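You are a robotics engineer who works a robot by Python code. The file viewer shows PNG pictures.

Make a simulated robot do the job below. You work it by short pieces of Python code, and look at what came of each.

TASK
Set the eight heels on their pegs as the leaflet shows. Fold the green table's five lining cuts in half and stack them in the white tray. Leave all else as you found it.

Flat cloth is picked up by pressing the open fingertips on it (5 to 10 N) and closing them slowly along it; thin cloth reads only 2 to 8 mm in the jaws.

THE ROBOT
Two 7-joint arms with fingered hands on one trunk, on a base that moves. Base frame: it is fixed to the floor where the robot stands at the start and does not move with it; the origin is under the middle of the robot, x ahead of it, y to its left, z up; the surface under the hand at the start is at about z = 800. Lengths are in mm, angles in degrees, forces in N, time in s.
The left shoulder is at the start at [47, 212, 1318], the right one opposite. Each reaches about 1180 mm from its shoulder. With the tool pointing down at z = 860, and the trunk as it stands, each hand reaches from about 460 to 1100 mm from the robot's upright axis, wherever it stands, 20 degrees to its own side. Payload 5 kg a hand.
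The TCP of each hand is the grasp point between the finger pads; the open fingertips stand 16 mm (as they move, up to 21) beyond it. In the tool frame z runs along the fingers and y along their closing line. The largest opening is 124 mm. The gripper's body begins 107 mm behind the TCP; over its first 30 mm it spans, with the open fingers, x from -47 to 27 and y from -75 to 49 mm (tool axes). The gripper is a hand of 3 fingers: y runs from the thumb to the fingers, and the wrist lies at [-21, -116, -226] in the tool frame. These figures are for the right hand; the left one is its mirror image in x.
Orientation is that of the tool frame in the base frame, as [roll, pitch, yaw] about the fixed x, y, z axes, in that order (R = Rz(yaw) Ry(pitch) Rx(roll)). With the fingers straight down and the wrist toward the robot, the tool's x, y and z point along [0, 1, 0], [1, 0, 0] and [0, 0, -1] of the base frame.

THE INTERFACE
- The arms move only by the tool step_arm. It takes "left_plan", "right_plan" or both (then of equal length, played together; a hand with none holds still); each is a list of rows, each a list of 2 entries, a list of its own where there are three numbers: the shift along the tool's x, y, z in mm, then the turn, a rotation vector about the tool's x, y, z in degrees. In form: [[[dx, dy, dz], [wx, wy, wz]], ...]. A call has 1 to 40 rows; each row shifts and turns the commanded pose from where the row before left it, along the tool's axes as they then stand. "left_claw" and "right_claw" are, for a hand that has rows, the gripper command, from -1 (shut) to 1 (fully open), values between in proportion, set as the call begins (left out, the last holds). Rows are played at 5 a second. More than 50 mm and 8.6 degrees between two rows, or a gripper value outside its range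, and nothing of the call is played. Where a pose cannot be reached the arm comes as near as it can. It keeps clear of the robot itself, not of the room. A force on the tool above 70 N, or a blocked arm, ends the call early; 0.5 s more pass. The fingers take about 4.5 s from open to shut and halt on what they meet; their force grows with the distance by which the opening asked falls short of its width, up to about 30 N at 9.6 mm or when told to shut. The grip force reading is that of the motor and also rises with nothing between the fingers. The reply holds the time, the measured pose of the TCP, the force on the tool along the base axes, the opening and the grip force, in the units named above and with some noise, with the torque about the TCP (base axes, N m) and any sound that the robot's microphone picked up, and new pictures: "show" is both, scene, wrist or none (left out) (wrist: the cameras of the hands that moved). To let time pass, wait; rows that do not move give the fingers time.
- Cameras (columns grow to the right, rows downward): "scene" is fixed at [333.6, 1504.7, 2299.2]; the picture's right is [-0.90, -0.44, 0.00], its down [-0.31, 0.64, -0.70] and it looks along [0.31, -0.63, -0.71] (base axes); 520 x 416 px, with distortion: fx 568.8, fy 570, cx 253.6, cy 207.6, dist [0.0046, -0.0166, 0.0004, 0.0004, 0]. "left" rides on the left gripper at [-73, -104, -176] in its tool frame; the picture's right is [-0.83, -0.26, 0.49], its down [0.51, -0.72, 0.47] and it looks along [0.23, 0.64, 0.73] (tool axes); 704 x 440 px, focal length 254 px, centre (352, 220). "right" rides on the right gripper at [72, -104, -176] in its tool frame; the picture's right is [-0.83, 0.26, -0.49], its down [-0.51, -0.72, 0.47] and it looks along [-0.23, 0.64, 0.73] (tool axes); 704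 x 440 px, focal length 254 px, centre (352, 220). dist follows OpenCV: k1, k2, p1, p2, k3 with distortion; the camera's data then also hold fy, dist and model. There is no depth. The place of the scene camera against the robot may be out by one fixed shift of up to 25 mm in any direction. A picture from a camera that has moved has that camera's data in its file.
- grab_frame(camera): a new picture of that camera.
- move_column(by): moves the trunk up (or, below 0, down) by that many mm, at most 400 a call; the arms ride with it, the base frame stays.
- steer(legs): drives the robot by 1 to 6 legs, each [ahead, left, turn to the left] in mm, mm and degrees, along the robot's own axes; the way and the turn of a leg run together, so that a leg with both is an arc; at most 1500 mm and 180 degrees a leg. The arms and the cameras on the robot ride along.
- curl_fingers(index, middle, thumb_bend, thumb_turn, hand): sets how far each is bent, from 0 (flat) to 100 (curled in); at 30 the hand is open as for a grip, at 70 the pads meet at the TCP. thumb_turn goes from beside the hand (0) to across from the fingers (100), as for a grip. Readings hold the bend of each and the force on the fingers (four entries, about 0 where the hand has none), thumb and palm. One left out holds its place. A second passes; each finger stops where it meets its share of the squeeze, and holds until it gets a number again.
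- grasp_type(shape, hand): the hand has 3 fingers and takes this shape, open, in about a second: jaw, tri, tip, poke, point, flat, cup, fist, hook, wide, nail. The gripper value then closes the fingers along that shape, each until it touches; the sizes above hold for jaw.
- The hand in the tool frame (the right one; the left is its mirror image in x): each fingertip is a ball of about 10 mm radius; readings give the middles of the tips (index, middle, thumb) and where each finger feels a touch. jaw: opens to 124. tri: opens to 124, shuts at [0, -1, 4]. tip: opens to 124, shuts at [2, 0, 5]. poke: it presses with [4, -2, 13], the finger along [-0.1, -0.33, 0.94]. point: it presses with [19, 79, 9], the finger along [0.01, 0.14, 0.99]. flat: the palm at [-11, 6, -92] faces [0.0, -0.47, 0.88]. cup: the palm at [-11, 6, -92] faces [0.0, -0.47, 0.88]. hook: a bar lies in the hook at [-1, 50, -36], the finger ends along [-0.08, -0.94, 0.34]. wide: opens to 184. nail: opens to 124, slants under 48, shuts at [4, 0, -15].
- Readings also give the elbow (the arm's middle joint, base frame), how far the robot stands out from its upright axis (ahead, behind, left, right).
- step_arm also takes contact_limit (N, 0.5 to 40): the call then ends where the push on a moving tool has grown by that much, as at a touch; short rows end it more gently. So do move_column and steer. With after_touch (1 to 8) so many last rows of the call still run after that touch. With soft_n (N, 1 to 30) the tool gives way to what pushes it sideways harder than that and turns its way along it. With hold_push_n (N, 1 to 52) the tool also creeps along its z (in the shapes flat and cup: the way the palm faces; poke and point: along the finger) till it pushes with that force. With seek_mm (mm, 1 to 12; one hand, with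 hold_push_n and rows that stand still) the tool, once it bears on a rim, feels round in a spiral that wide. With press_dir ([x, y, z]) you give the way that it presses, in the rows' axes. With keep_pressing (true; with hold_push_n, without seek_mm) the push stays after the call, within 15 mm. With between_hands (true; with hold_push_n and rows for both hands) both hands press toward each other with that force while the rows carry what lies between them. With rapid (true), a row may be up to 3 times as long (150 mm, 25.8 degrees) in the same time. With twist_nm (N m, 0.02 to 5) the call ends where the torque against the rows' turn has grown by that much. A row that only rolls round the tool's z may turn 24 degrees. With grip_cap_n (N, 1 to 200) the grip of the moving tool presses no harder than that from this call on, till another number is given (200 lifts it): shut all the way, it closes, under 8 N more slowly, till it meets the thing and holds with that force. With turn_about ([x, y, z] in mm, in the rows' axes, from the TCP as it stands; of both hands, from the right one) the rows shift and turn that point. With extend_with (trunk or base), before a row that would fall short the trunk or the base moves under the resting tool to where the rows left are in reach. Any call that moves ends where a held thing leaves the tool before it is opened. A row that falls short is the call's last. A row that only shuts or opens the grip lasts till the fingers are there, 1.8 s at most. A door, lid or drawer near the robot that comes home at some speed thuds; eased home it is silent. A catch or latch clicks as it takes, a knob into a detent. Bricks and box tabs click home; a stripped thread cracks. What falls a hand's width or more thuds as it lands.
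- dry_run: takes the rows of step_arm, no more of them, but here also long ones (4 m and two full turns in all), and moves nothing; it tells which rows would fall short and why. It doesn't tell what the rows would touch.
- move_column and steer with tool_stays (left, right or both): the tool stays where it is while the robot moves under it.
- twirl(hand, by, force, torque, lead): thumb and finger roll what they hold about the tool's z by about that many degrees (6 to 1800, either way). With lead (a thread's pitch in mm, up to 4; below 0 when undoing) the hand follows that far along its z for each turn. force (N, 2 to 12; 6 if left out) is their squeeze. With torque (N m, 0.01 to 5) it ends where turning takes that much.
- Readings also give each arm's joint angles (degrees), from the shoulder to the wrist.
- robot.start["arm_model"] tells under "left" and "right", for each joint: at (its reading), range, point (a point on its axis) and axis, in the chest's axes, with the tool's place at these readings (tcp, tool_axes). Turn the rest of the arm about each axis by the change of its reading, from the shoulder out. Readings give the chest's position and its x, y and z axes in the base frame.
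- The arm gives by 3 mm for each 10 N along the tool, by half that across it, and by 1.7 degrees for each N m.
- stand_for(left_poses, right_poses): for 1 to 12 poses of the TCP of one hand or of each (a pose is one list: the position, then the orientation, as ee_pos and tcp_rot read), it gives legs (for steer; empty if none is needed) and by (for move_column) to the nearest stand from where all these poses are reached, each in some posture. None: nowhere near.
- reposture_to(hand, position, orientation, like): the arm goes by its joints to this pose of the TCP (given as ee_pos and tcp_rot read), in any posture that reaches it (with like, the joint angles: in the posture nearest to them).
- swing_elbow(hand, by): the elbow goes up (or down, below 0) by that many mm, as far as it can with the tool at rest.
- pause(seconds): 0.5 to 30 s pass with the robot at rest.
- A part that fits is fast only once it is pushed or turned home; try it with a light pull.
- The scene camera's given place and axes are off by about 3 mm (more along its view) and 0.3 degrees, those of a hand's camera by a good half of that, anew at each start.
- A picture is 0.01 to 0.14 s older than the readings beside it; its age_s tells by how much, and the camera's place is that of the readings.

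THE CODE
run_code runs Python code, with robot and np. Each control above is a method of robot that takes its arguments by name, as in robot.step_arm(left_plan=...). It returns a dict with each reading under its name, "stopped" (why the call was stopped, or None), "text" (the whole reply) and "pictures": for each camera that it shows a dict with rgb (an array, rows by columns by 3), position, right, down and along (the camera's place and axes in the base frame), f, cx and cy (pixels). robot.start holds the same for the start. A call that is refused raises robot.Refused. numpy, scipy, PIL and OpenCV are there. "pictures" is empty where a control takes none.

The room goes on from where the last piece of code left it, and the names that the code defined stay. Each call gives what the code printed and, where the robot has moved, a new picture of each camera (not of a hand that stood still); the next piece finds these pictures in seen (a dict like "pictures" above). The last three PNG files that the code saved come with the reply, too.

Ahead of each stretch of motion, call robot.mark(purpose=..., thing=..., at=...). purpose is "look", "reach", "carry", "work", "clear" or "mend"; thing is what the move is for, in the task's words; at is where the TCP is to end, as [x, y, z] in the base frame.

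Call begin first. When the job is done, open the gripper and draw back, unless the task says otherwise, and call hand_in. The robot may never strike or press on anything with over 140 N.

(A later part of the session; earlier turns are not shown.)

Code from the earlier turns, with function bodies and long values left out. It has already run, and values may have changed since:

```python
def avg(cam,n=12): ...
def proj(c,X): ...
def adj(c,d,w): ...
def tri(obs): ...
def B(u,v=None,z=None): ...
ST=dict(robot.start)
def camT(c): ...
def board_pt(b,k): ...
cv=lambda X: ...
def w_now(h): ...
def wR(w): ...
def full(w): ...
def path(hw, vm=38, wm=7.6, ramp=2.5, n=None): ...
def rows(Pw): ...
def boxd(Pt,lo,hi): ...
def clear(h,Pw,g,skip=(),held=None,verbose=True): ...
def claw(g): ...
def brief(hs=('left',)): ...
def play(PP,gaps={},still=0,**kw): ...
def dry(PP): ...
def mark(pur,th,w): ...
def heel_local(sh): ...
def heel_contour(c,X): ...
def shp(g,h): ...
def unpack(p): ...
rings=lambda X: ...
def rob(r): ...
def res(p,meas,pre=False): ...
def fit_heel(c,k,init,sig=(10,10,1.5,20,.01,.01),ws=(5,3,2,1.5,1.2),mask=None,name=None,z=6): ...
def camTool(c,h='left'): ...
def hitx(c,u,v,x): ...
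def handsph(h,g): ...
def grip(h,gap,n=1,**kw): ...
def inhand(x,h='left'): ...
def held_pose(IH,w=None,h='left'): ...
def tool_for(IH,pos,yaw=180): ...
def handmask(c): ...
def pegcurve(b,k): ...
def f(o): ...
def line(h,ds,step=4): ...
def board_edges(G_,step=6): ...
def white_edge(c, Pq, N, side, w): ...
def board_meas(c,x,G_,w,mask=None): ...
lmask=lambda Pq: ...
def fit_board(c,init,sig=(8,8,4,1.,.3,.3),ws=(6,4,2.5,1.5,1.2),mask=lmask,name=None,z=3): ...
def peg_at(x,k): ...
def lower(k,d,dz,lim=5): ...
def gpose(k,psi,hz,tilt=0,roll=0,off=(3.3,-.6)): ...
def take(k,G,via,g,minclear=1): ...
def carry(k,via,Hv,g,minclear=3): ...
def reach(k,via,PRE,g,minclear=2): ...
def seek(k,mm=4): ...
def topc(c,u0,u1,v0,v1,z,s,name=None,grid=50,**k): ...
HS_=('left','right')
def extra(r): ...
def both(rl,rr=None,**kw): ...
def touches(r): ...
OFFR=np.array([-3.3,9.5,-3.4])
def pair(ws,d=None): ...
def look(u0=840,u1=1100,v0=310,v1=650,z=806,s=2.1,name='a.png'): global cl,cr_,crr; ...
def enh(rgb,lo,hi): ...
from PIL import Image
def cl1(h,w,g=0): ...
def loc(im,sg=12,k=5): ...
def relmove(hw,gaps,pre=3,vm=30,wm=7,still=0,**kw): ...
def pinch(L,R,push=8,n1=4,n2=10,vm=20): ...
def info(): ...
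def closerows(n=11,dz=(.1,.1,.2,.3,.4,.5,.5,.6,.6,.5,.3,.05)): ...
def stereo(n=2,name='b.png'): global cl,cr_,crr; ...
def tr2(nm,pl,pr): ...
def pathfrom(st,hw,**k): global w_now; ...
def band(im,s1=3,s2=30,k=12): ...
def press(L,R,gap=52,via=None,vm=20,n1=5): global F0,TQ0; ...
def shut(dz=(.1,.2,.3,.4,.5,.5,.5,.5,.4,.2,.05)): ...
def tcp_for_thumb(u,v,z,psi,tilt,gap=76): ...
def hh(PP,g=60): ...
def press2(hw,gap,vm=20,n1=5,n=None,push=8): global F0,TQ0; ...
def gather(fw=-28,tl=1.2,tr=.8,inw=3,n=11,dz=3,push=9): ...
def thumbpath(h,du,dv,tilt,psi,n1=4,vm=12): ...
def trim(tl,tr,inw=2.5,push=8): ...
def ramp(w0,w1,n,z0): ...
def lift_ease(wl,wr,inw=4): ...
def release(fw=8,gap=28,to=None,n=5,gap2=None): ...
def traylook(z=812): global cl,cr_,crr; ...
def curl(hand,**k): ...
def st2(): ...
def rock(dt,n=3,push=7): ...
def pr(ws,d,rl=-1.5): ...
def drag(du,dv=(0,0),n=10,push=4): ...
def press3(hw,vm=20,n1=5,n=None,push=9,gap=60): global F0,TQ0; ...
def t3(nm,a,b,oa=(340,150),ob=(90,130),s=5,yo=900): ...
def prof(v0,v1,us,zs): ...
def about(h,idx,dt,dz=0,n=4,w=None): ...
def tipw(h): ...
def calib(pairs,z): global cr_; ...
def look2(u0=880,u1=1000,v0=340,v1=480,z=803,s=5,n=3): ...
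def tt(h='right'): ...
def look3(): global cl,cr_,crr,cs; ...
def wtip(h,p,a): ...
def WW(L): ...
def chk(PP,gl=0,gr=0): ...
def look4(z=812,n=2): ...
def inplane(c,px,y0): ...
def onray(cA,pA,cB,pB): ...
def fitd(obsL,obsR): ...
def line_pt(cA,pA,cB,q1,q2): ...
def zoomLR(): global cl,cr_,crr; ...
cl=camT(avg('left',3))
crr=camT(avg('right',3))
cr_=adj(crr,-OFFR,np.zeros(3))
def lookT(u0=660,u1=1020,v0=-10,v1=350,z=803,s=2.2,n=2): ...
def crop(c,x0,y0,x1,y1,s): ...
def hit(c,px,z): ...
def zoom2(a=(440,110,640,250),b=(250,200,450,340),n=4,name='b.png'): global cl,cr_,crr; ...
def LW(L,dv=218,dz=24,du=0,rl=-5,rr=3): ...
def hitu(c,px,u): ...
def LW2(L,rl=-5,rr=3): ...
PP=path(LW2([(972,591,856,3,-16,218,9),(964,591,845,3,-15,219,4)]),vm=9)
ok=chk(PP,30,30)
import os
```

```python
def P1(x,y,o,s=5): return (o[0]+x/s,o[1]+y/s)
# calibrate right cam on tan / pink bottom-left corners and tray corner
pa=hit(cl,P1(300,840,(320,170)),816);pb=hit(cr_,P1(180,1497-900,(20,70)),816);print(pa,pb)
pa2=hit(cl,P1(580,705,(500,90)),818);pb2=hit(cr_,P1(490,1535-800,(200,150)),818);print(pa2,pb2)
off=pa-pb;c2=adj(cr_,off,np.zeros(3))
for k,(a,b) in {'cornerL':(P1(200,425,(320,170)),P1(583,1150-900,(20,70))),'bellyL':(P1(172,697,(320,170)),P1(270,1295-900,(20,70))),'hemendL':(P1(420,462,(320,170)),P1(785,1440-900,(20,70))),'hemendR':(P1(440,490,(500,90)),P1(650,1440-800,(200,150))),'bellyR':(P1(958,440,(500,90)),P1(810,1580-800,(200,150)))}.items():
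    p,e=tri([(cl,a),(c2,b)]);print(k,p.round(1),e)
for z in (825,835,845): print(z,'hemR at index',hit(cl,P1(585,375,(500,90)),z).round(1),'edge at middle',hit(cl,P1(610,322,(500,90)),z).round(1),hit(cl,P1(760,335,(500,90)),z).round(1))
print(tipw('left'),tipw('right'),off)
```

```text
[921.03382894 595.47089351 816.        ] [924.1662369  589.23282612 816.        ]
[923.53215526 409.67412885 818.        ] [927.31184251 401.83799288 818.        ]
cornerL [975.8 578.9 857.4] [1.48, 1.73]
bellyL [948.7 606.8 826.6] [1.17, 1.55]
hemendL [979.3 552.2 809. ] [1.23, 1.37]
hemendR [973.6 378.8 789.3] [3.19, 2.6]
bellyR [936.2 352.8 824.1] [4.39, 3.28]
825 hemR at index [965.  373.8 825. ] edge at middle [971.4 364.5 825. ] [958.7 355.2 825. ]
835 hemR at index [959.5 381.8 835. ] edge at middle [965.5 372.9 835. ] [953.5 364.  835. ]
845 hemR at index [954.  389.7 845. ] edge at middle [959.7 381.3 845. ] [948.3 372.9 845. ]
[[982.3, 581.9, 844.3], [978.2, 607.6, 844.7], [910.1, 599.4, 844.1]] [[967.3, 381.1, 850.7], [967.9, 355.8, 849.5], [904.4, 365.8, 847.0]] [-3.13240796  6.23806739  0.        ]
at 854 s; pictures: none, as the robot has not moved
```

```python
robot.mark(purpose='mend',thing='pink lining cut',at=B(965,582,849).tolist())
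wl=w_now('left');wr=w_now('right')
PP=path({'left':[wl+[0,-5,-0.5,0,0,0],wl+[0,-10,-1.5,0,0,0]],'right':[wr+[6,0,10,0,0,0],wr+[22,0,8,0,0,0]]},vm=8)
ok=chk(PP,50,50)
play(PP)
curl('left',thumb_bend=62)
print(tipw('left'),tipw('right'))
def zz(n=5):
    global cl,crr,cr_
    cl=camT(avg('left',n));crr=camT(avg('right',n));cr_=adj(crr,-OFFR,np.zeros(3))
    def at(c,p,w=100,h=80):
        x,y=proj(c,p);x=int(np.clip(x,w,704-w));y=int(np.clip(y,h,440-h));return (x-w,y-h,x+w,y+h)
    global OR_
    pl=[960,585,835];pr_=[955,372,830]
    OR_=[at(cl,pl),at(cr_,pl),at(cl,pr_),at(cr_,pr_)];print(OR_)
    Image.fromarray(np.vstack([np.hstack([crop(cl,*OR_[0],4),crop(cl,*OR_[2],4)]),np.hstack([crop(crr,*OR_[1],4),crop(crr,*OR_[3],4)])])).save('b.png')
zz()
```

```text
every row is in reach
left fingertips at the last pose, as now bent (base frame): [[1093.0, 311.0, 844.0], [1095.0, 336.0, 844.0], [1028.0, 345.0, 843.0]]
right fingertips at the last pose, as now bent (base frame): [[1052.0, 134.0, 856.0], [1046.0, 110.0, 854.0], [986.0, 134.0, 852.0]]
left 7 rows; ik err 0.0; q [ 109.   51. -124.   79.   63.  -23.   56.] hand-tray 8@0; hand-table 31@7;
right 7 rows; ik err 0.0; q [ 90.   4. -92.  65.  36. -62.  77.] hand-tray 21@0; hand-table 33@0;
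hh (np.float64(55.9), 7) min 7.9
t 856.2 left [965.5 582.6 849.   -0.1   2.8  -4.8] F [-0.  -0.2  0.1] gap 57.1 grip 0.0 ff [0.0, 0.0, 0.0, 0.0, 0.0, 0.1] q [ 109.   51. -124.   79.   63.  -23.   56.] el [ 486.  753. 1301.]
t 856.2 right [969.5 381.9 858.8  -0.    3.    3. ] F [-0.5  0.2 -0.2] gap 49.6 grip 0.0 ff [0.0, 0.0, 0.1, 0.1, 0.0, 0.0] q [ 90.   4. -92.  65.  36. -62.  77.] el [ 612.  -19. 1165.]
["left joints allow a turn about the tool's z of: [0.0, -150.0]", "right joints allow a turn about the tool's z of: [70.0, -100.0]"]
[[978.9, 573.8, 843.7], [978.1, 598.1, 843.2], [942.5, 585.5, 845.1]] [[988.8, 381.1, 859.0], [989.4, 355.8, 857.8], [925.6, 365.5, 856.4]]
[(258, 206, 458, 366), (0, 91, 200, 251), (504, 91, 704, 251), (232, 223, 432, 383)]
at 857 s; pictures: scene, right, left, b.png
```

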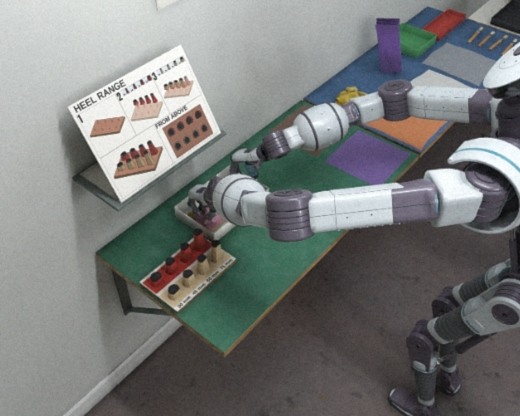

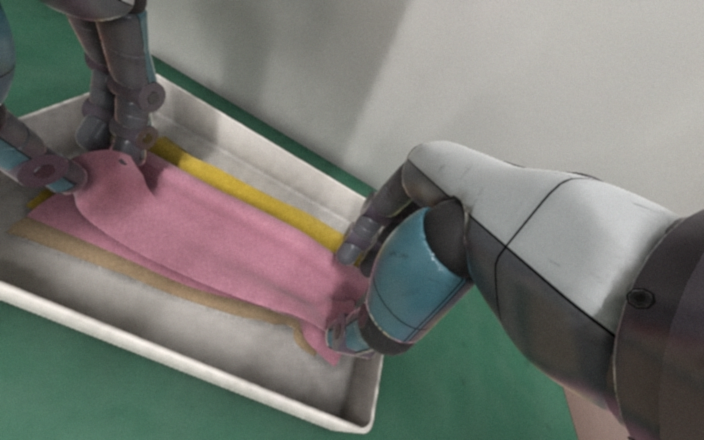

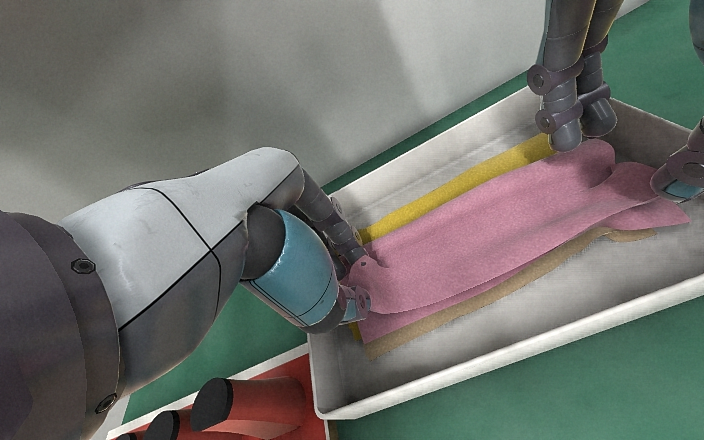

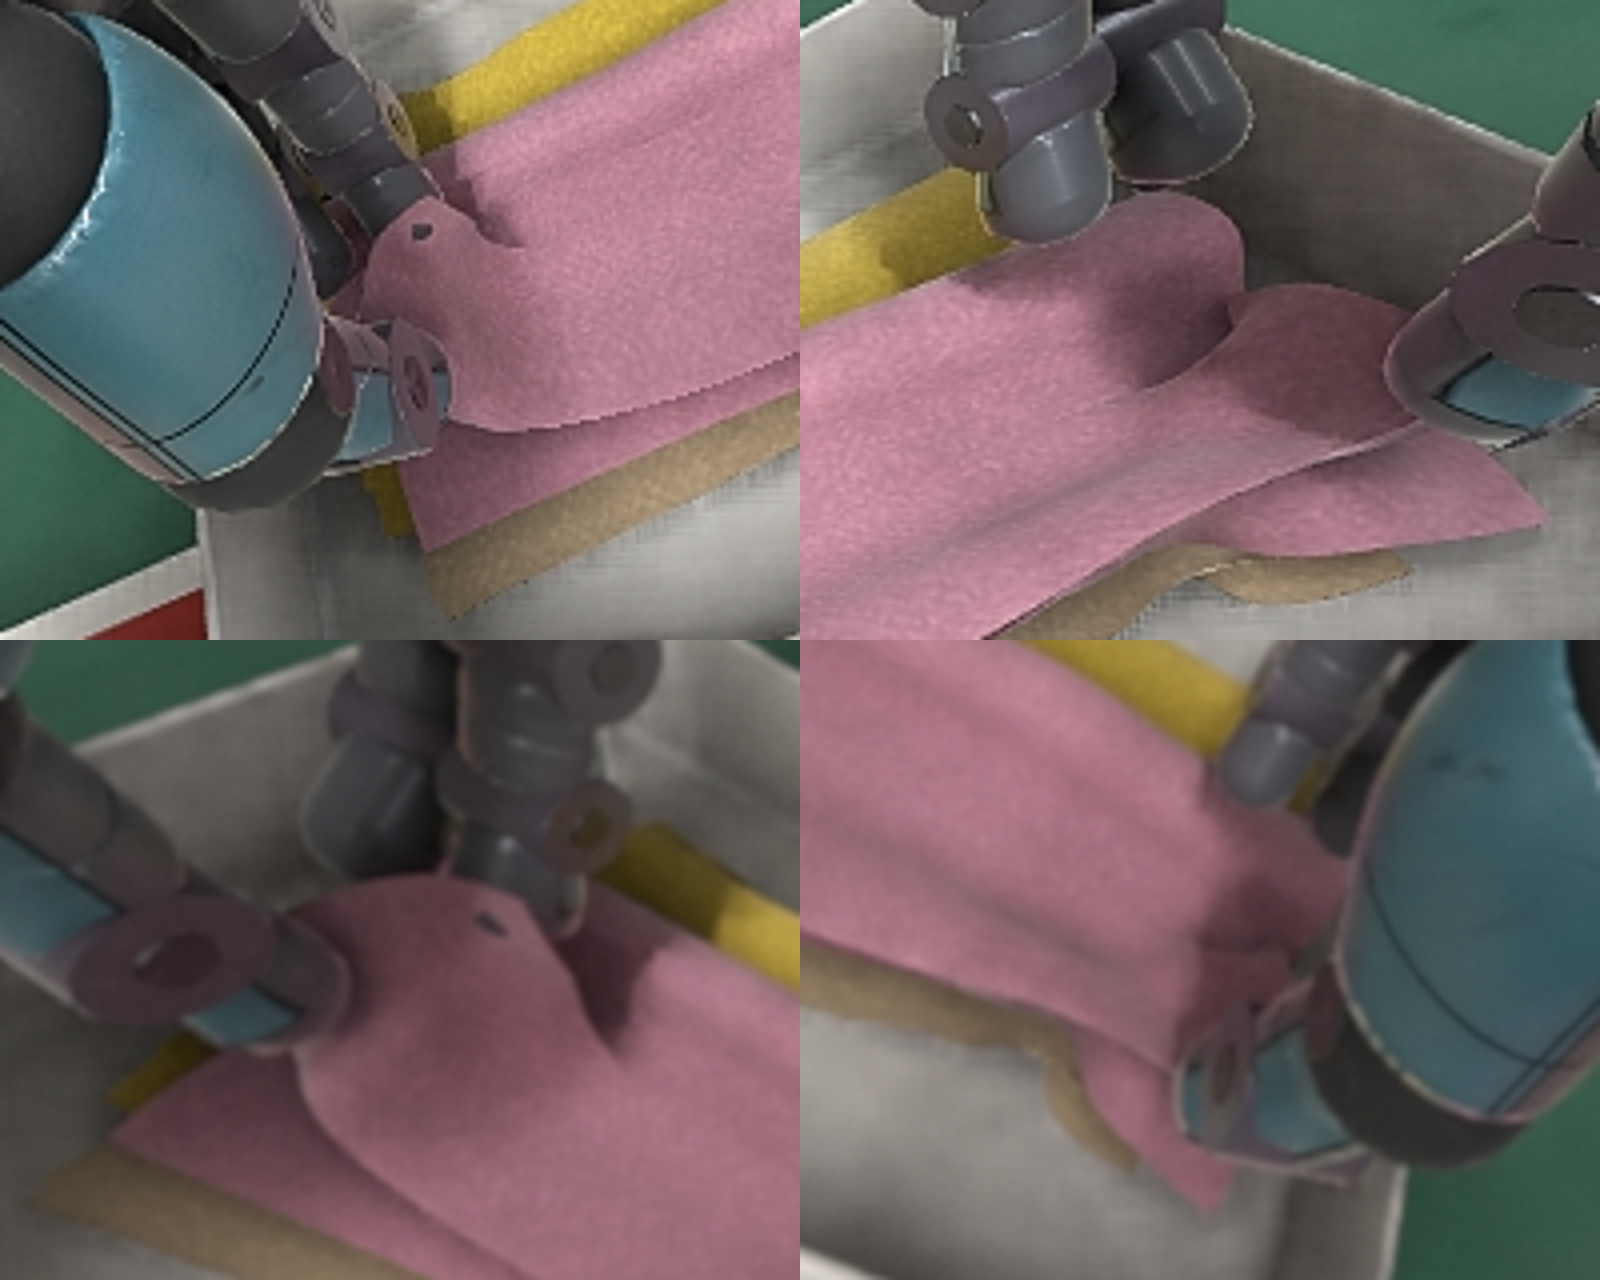

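```python
def Q(i,x,y):
    o=OR_[i];return (o[0]+(x-(800 if i>=2 else 0))/4,o[1]+(y-(640 if i%2 else 0))/4)
pa=hit(cl,Q(2,1550,520),810);pb=hit(cr_,Q(3,1210,1213),810);print(pa,pb)
pa2=hit(cl,Q(0,428,551),816);pb2=hit(cr_,Q(1,110,1137),816);print(pa2,pb2)
c2=adj(cr_,pa-pb,np.zeros(3));c3=adj(cr_,pa2-pb2,np.zeros(3))
print('R',tri([(cl,Q(2,1230,295)),(c2,Q(3,1288,958))]),tri([(cl,Q(2,1145,390)),(c2,Q(3,1190,945))]))
print('L',tri([(cl,Q(0,436,197)),(c3,Q(1,522,897))]),tri([(cl,Q(0,421,231)),(c3,Q(1,490,923))]),tri([(cl,Q(0,525,247)),(c3,Q(1,618,1065))]))
for z in(820,830,840): print(z,hit(cl,Q(2,1230,295),z).round(1),hit(crr,Q(3,1288,958),z).round(1),hit(cl,Q(2,1310,285),z).round(1),hit(cl,Q(2,1190,195),z).round(1))
```

```text
[912.32359342 361.25976623 810.        ] [915.35645593 347.67432132 810.        ]
[920.89178174 599.38629772 816.        ] [925.35050065 590.3686593  816.        ]
R (array([970.8707658 , 360.19939018, 814.91241904]), [1.14, 0.86]) (array([961.83615226, 385.01578158, 814.25449749]), [0.52, 0.43])
L (array([966.59236693, 562.37104197, 864.40972985]), [1.91, 2.19]) (array([967.90295782, 570.34199143, 852.24658333]), [0.59, 0.67]) (array([976.72135128, 557.51780939, 811.92482355]), [0.12, 0.13])
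820 [968.9 364.  820. ] [965.3 359.6 820. ] [963.5 354.3 820. ] [994.  349.8 820. ]
830 [963.3 371.8 830. ] [960.1 363.7 830. ] [958.2 362.6 830. ] [987.1 358.3 830. ]
840 [957.7 379.7 840. ] [954.9 367.7 840. ] [952.8 370.9 840. ] [980.3 366.8 840. ]
at 857 s; pictures: none, as the robot has not moved
```

```python
wl=w_now('left');wr=w_now('right')
PP=path({'left':[wl+[-1,-2,-3,0,0,0]]},vm=8)
play(PP,gaps={'left':0},still=4,grip_cap_n=18)
robot.mark(purpose='mend',thing='pink lining cut',at=B(952,382,830).tolist())
curl('right',thumb_bend=52,index=62,middle=62)
print(ST['right_fingertips'],tipw('left'),tipw('right'))
zz()
```

```text
t 859.0 left [964.4 580.5 846.6  -0.1   2.8  -4.8] F [0.  0.  0.2] gap 0.0 grip 17.4 ff [0.0, 0.0, 0.0, 0.0, 0.1, 0.0] q [ 108.   51. -123.   79.   62.  -23.   56.] el [ 486.  753. 1299.]
["left joints allow a turn about the tool's z of: [0.0, -150.0]"]
[[8.2, 21.4, 4.8], [-16.8, 21.5, 4.4], [-4.8, -38.6, 3.8]] [[967.4, 575.4, 841.5], [965.6, 595.7, 841.5], [957.2, 583.5, 841.6]] [[994.2, 380.9, 859.0], [994.2, 355.9, 858.1], [934.2, 368.1, 856.1]]
[(255, 205, 455, 365), (0, 91, 200, 251), (504, 89, 704, 249), (232, 224, 432, 384)]
at 860 s; pictures: scene, left, b.png
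```

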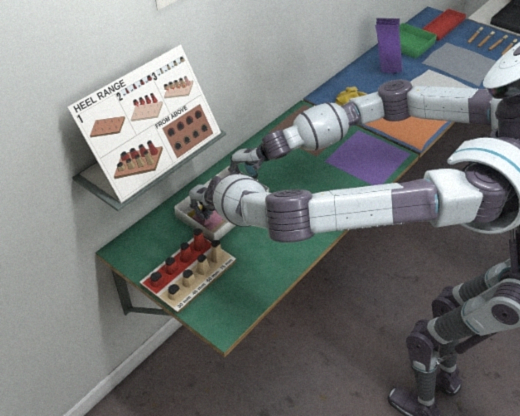

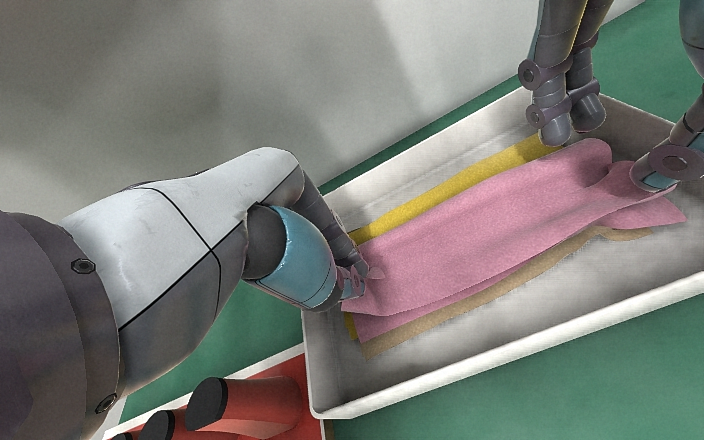

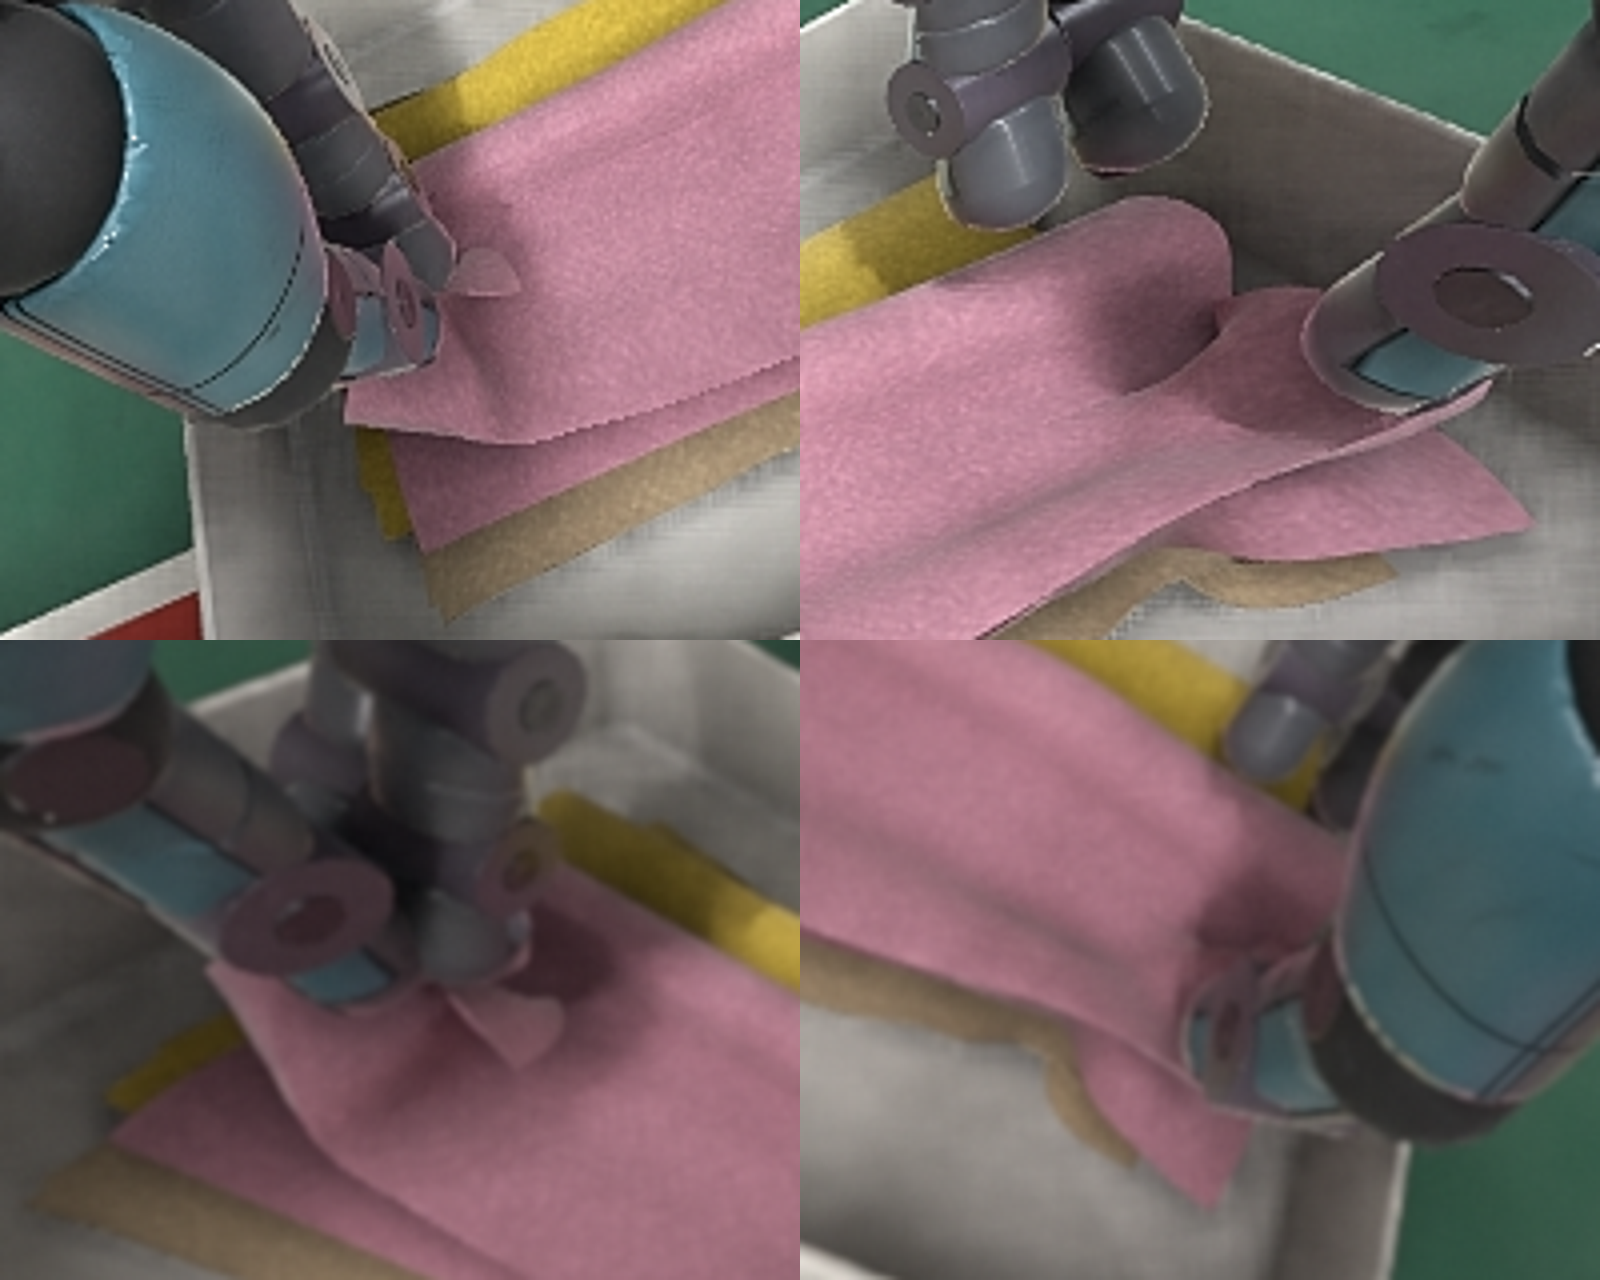

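```python
PP=path({'right':[[957,376,848,0,2,2],[955,375,830,0,1.5,1]]},vm=9)
ok=chk(PP,0,40)
play(PP,still=1,contact_limit=3)
print(tipw('right'))
zz()
```

```text
every row is in reach
right fingertips at the last pose, as now bent (base frame): [[1042.0, 129.0, 826.0], [1036.0, 105.0, 826.0], [980.0, 131.0, 826.0]]
right 7 rows; ik err 0.0; q [ 88.   4. -93.  65.  35. -63.  77.] hand-table 13@7; hand-tray 14@6;
hh (np.float64(55.0), 0) min 13.7
t 862.1 right [955.  375.1 829.9  -0.1   1.7   1. ] F [0.  0.  0.3] gap 46.7 grip 0.1 ff [0.0, 0.1, 0.0, 0.1, 0.0, 0.1] q [ 89.   4. -93.  65.  36. -63.  77.] el [ 609.  -18. 1155.]
["right joints allow a turn about the tool's z of: [70.0, -100.0]"]
[[979.9, 373.8, 829.3], [979.9, 348.8, 829.2], [919.8, 360.9, 828.3]]
[(254, 205, 454, 365), (0, 35, 200, 195), (504, 89, 704, 249), (244, 194, 444, 354)]
at 864 s; pictures: scene, right, b.png
```

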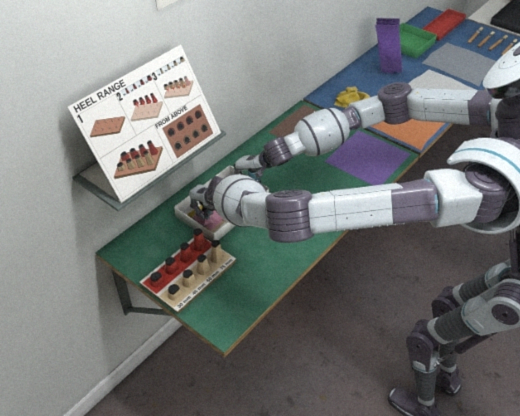

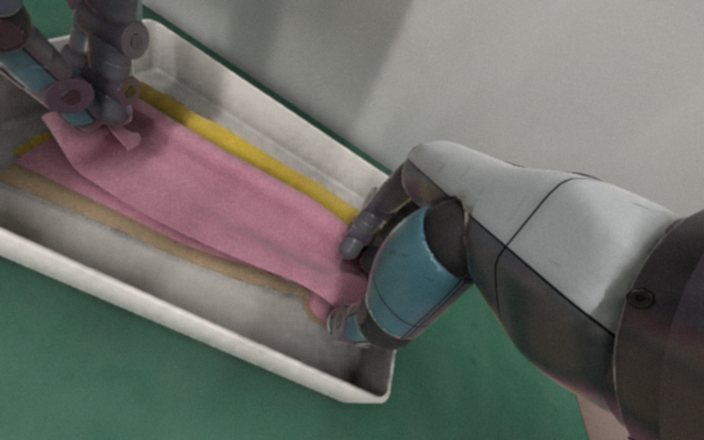

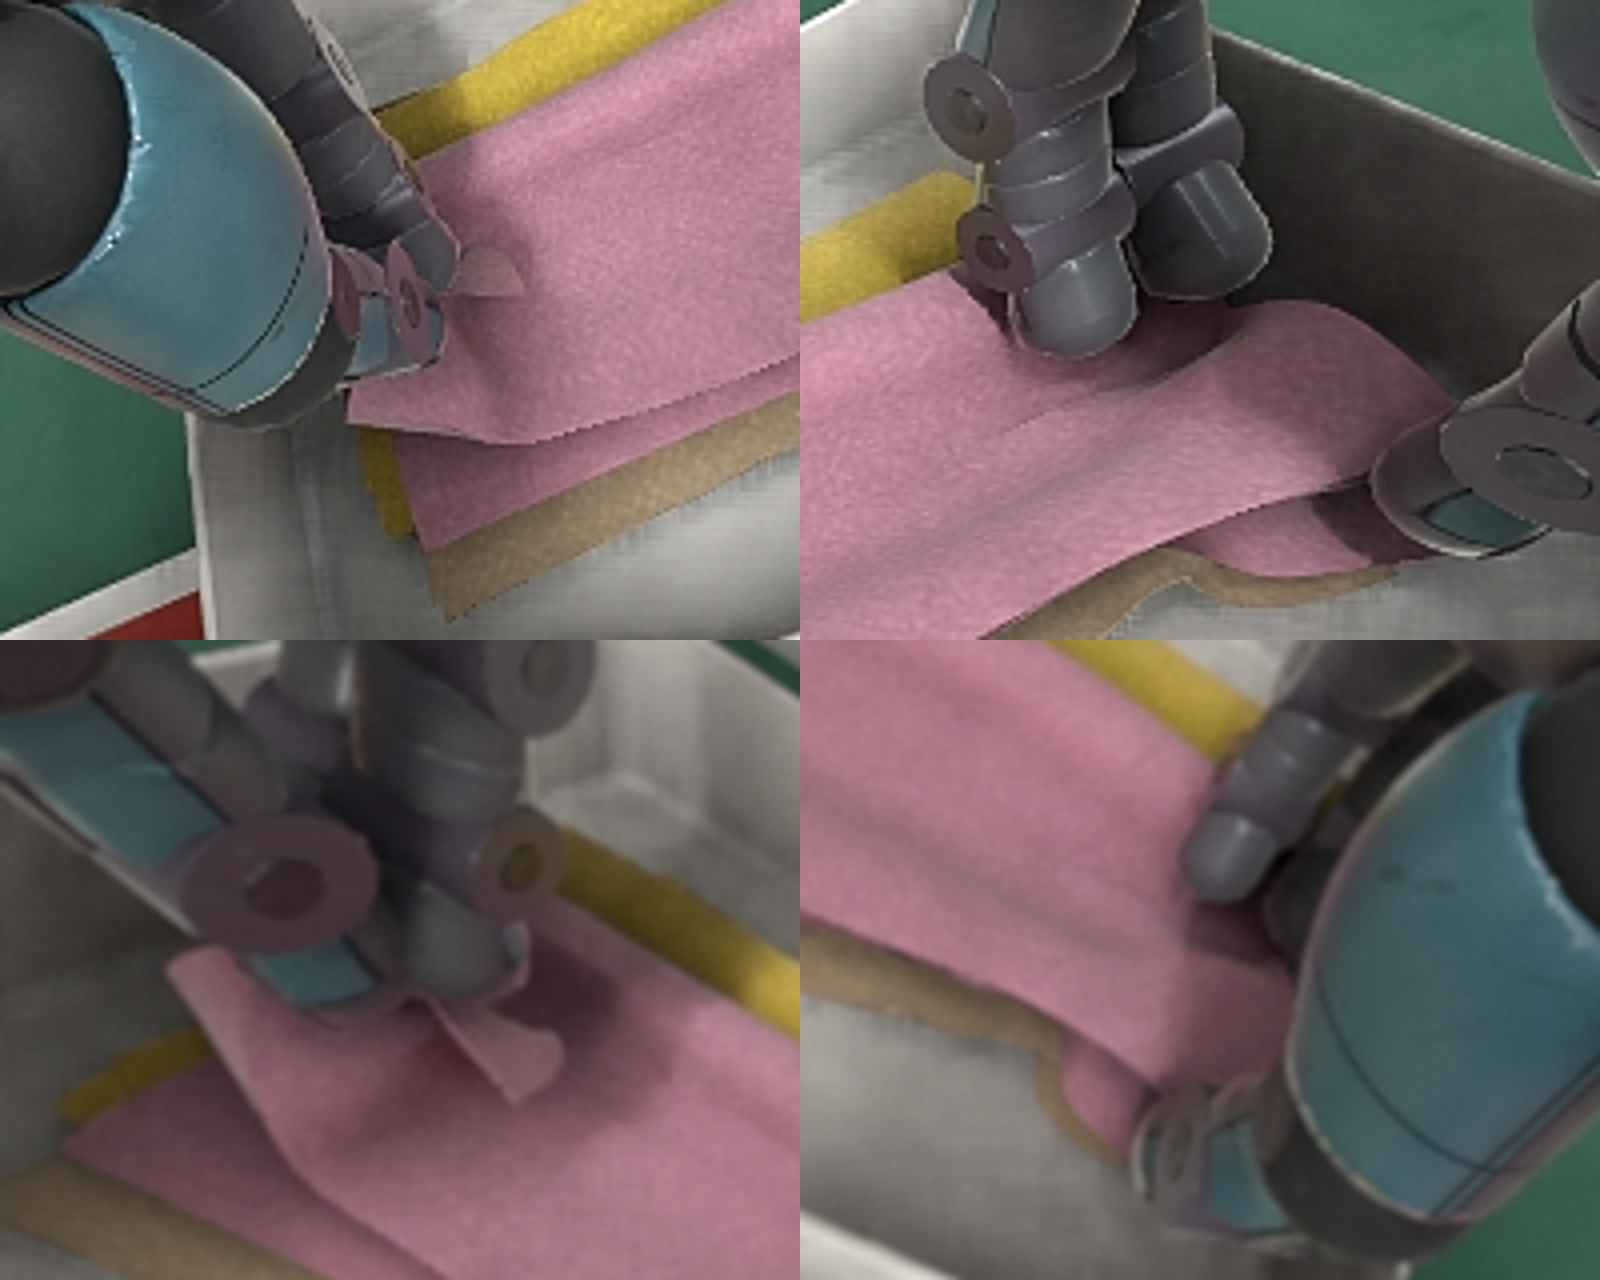

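```python
w=w_now('right')
play({'right':np.array([w,w+[-3,1,-0.5,0,0,0],w+[-6,2,-1,0,0,0]])})
curl('right',index=69,middle=69,thumb_bend=60)
print(tipw('right'))
zz()
```

```text
t 867.0 right [949.2 376.8 828.7  -0.1   1.7   1.1] F [-0.1  0.3  0.3] gap 46.7 grip 0.1 ff [0.0, 0.0, 0.1, 0.0, 0.0, 0.0] q [ 89.   4. -93.  66.  35. -64.  78.] el [ 608.  -20. 1153.]
["right joints allow a turn about the tool's z of: [70.0, -100.0]"]
[[964.8, 376.4, 828.1], [964.6, 351.4, 827.7], [925.8, 364.4, 827.6]]
[(254, 205, 454, 365), (0, 32, 200, 192), (504, 89, 704, 249), (248, 188, 448, 348)]
at 870 s; pictures: scene, right, b.png
```

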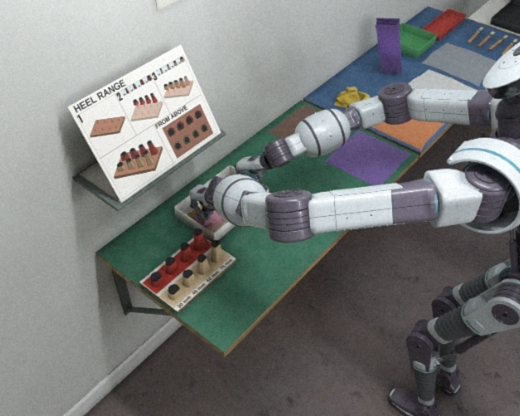

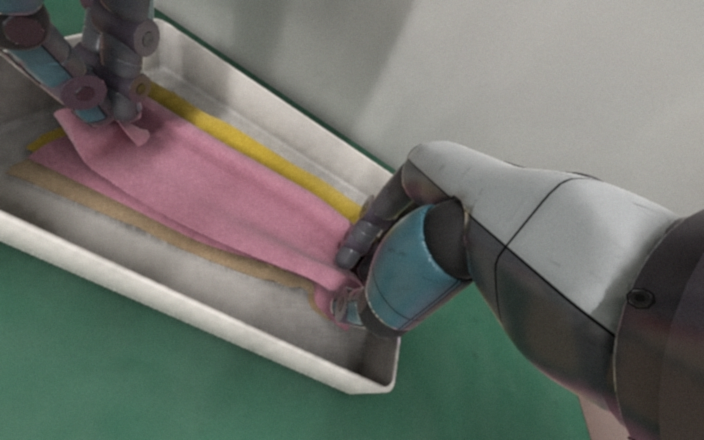

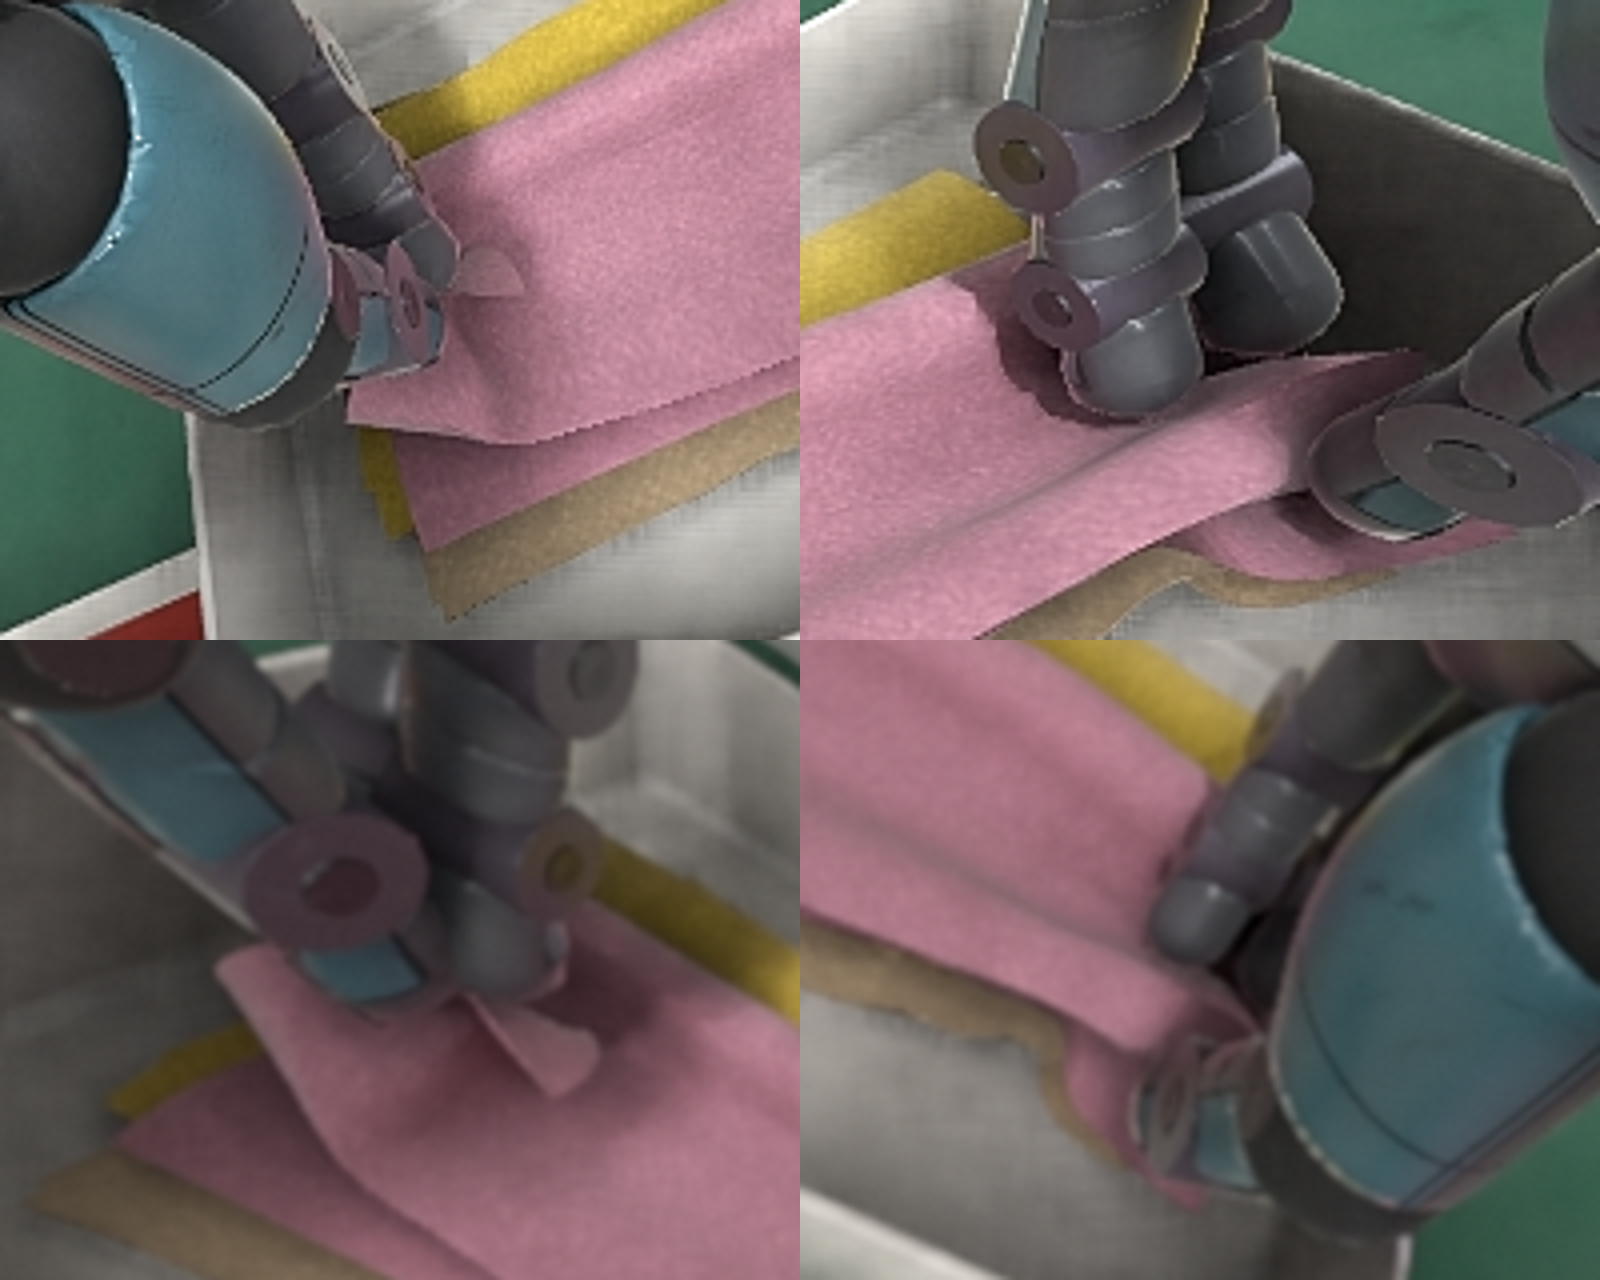

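```python
w=w_now('right')
play({'right':np.array([w,w+[-1.5,0,0.5,0,0,0],w+[-3,0,1,0,0,0]])},gaps={'right':0},still=3,grip_cap_n=18)
print(tipw('right'))
robot.mark(purpose='mend',thing='pink lining cut',at=B(985,585,900).tolist())
PP=path(WW([((966,580,862),(0,8,-4),(955,368,850),(0,8,2)),((985,582,900),(0,18,-4),(982,368,880),(0,18,2))]),vm=11)
ok=chk(PP)
if ok[0] and ok[1]>4:
    play(PP,still=1);look4(815)
```

```text
t 873.6 right [946.2 377.4 830.   -0.1   1.7   1. ] F [0.1 0.3 0. ] gap 0.0 grip 18.0 ff [0.1, 0.0, 0.0, 0.0, 0.0, 0.1] q [ 89.   4. -93.  66.  35. -64.  78.] el [ 608.  -21. 1153.]
["right joints allow a turn about the tool's z of: [70.0, -100.0]"]
[[953.7, 378.3, 828.9], [949.9, 353.2, 827.7], [937.6, 368.6, 828.6]]
every row is in reach
left fingertips at the last pose, as now bent (base frame): [[1102.0, 313.0, 902.0], [1105.0, 334.0, 901.0], [1094.0, 323.0, 899.0]]
right fingertips at the last pose, as now bent (base frame): [[1049.0, 132.0, 879.0], [1041.0, 107.0, 877.0], [1032.0, 124.0, 875.0]]
left 9 rows; ik err 0.0; q [ 100.   58. -107.   86.   27.  -26.   78.] hand-tray 19@0; hand-table 29@0;
right 9 rows; ik err 0.0; q [ 90.   6. -95.  72.  17. -65.  90.] hand-table 14@0; hand-tray 16@1;
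hh (np.float64(53.2), 5) min 16.0
t 876.8 left [984.8 582.2 905.9  -0.2  17.6  -4.2] F [-0.1 -0.7  0.1] gap 0.0 grip 2.7 ff [0.0, 0.0, 0.1, 0.0, 0.0, 0.0] q [ 101.   58. -108.   86.   28.  -25.   78.] el [ 442.  787. 1271.]
t 876.8 right [978.4 377.3 881.6   0.2  17.7   2. ] F [-0.1  0.4 -0.2] gap 0.0 grip 17.9 ff [0.1, 0.0, 0.1, 0.1, 0.0, 0.0] q [ 90.   6. -95.  72.  18. -64.  89.] el [ 612.  -39. 1163.]
["left joints allow a turn about the tool's z of: [360.0, -160.0]", "right joints allow a turn about the tool's z of: [90.0, -60.0]"]
at 877 s; pictures: scene, right, left, b.png, a.png
```

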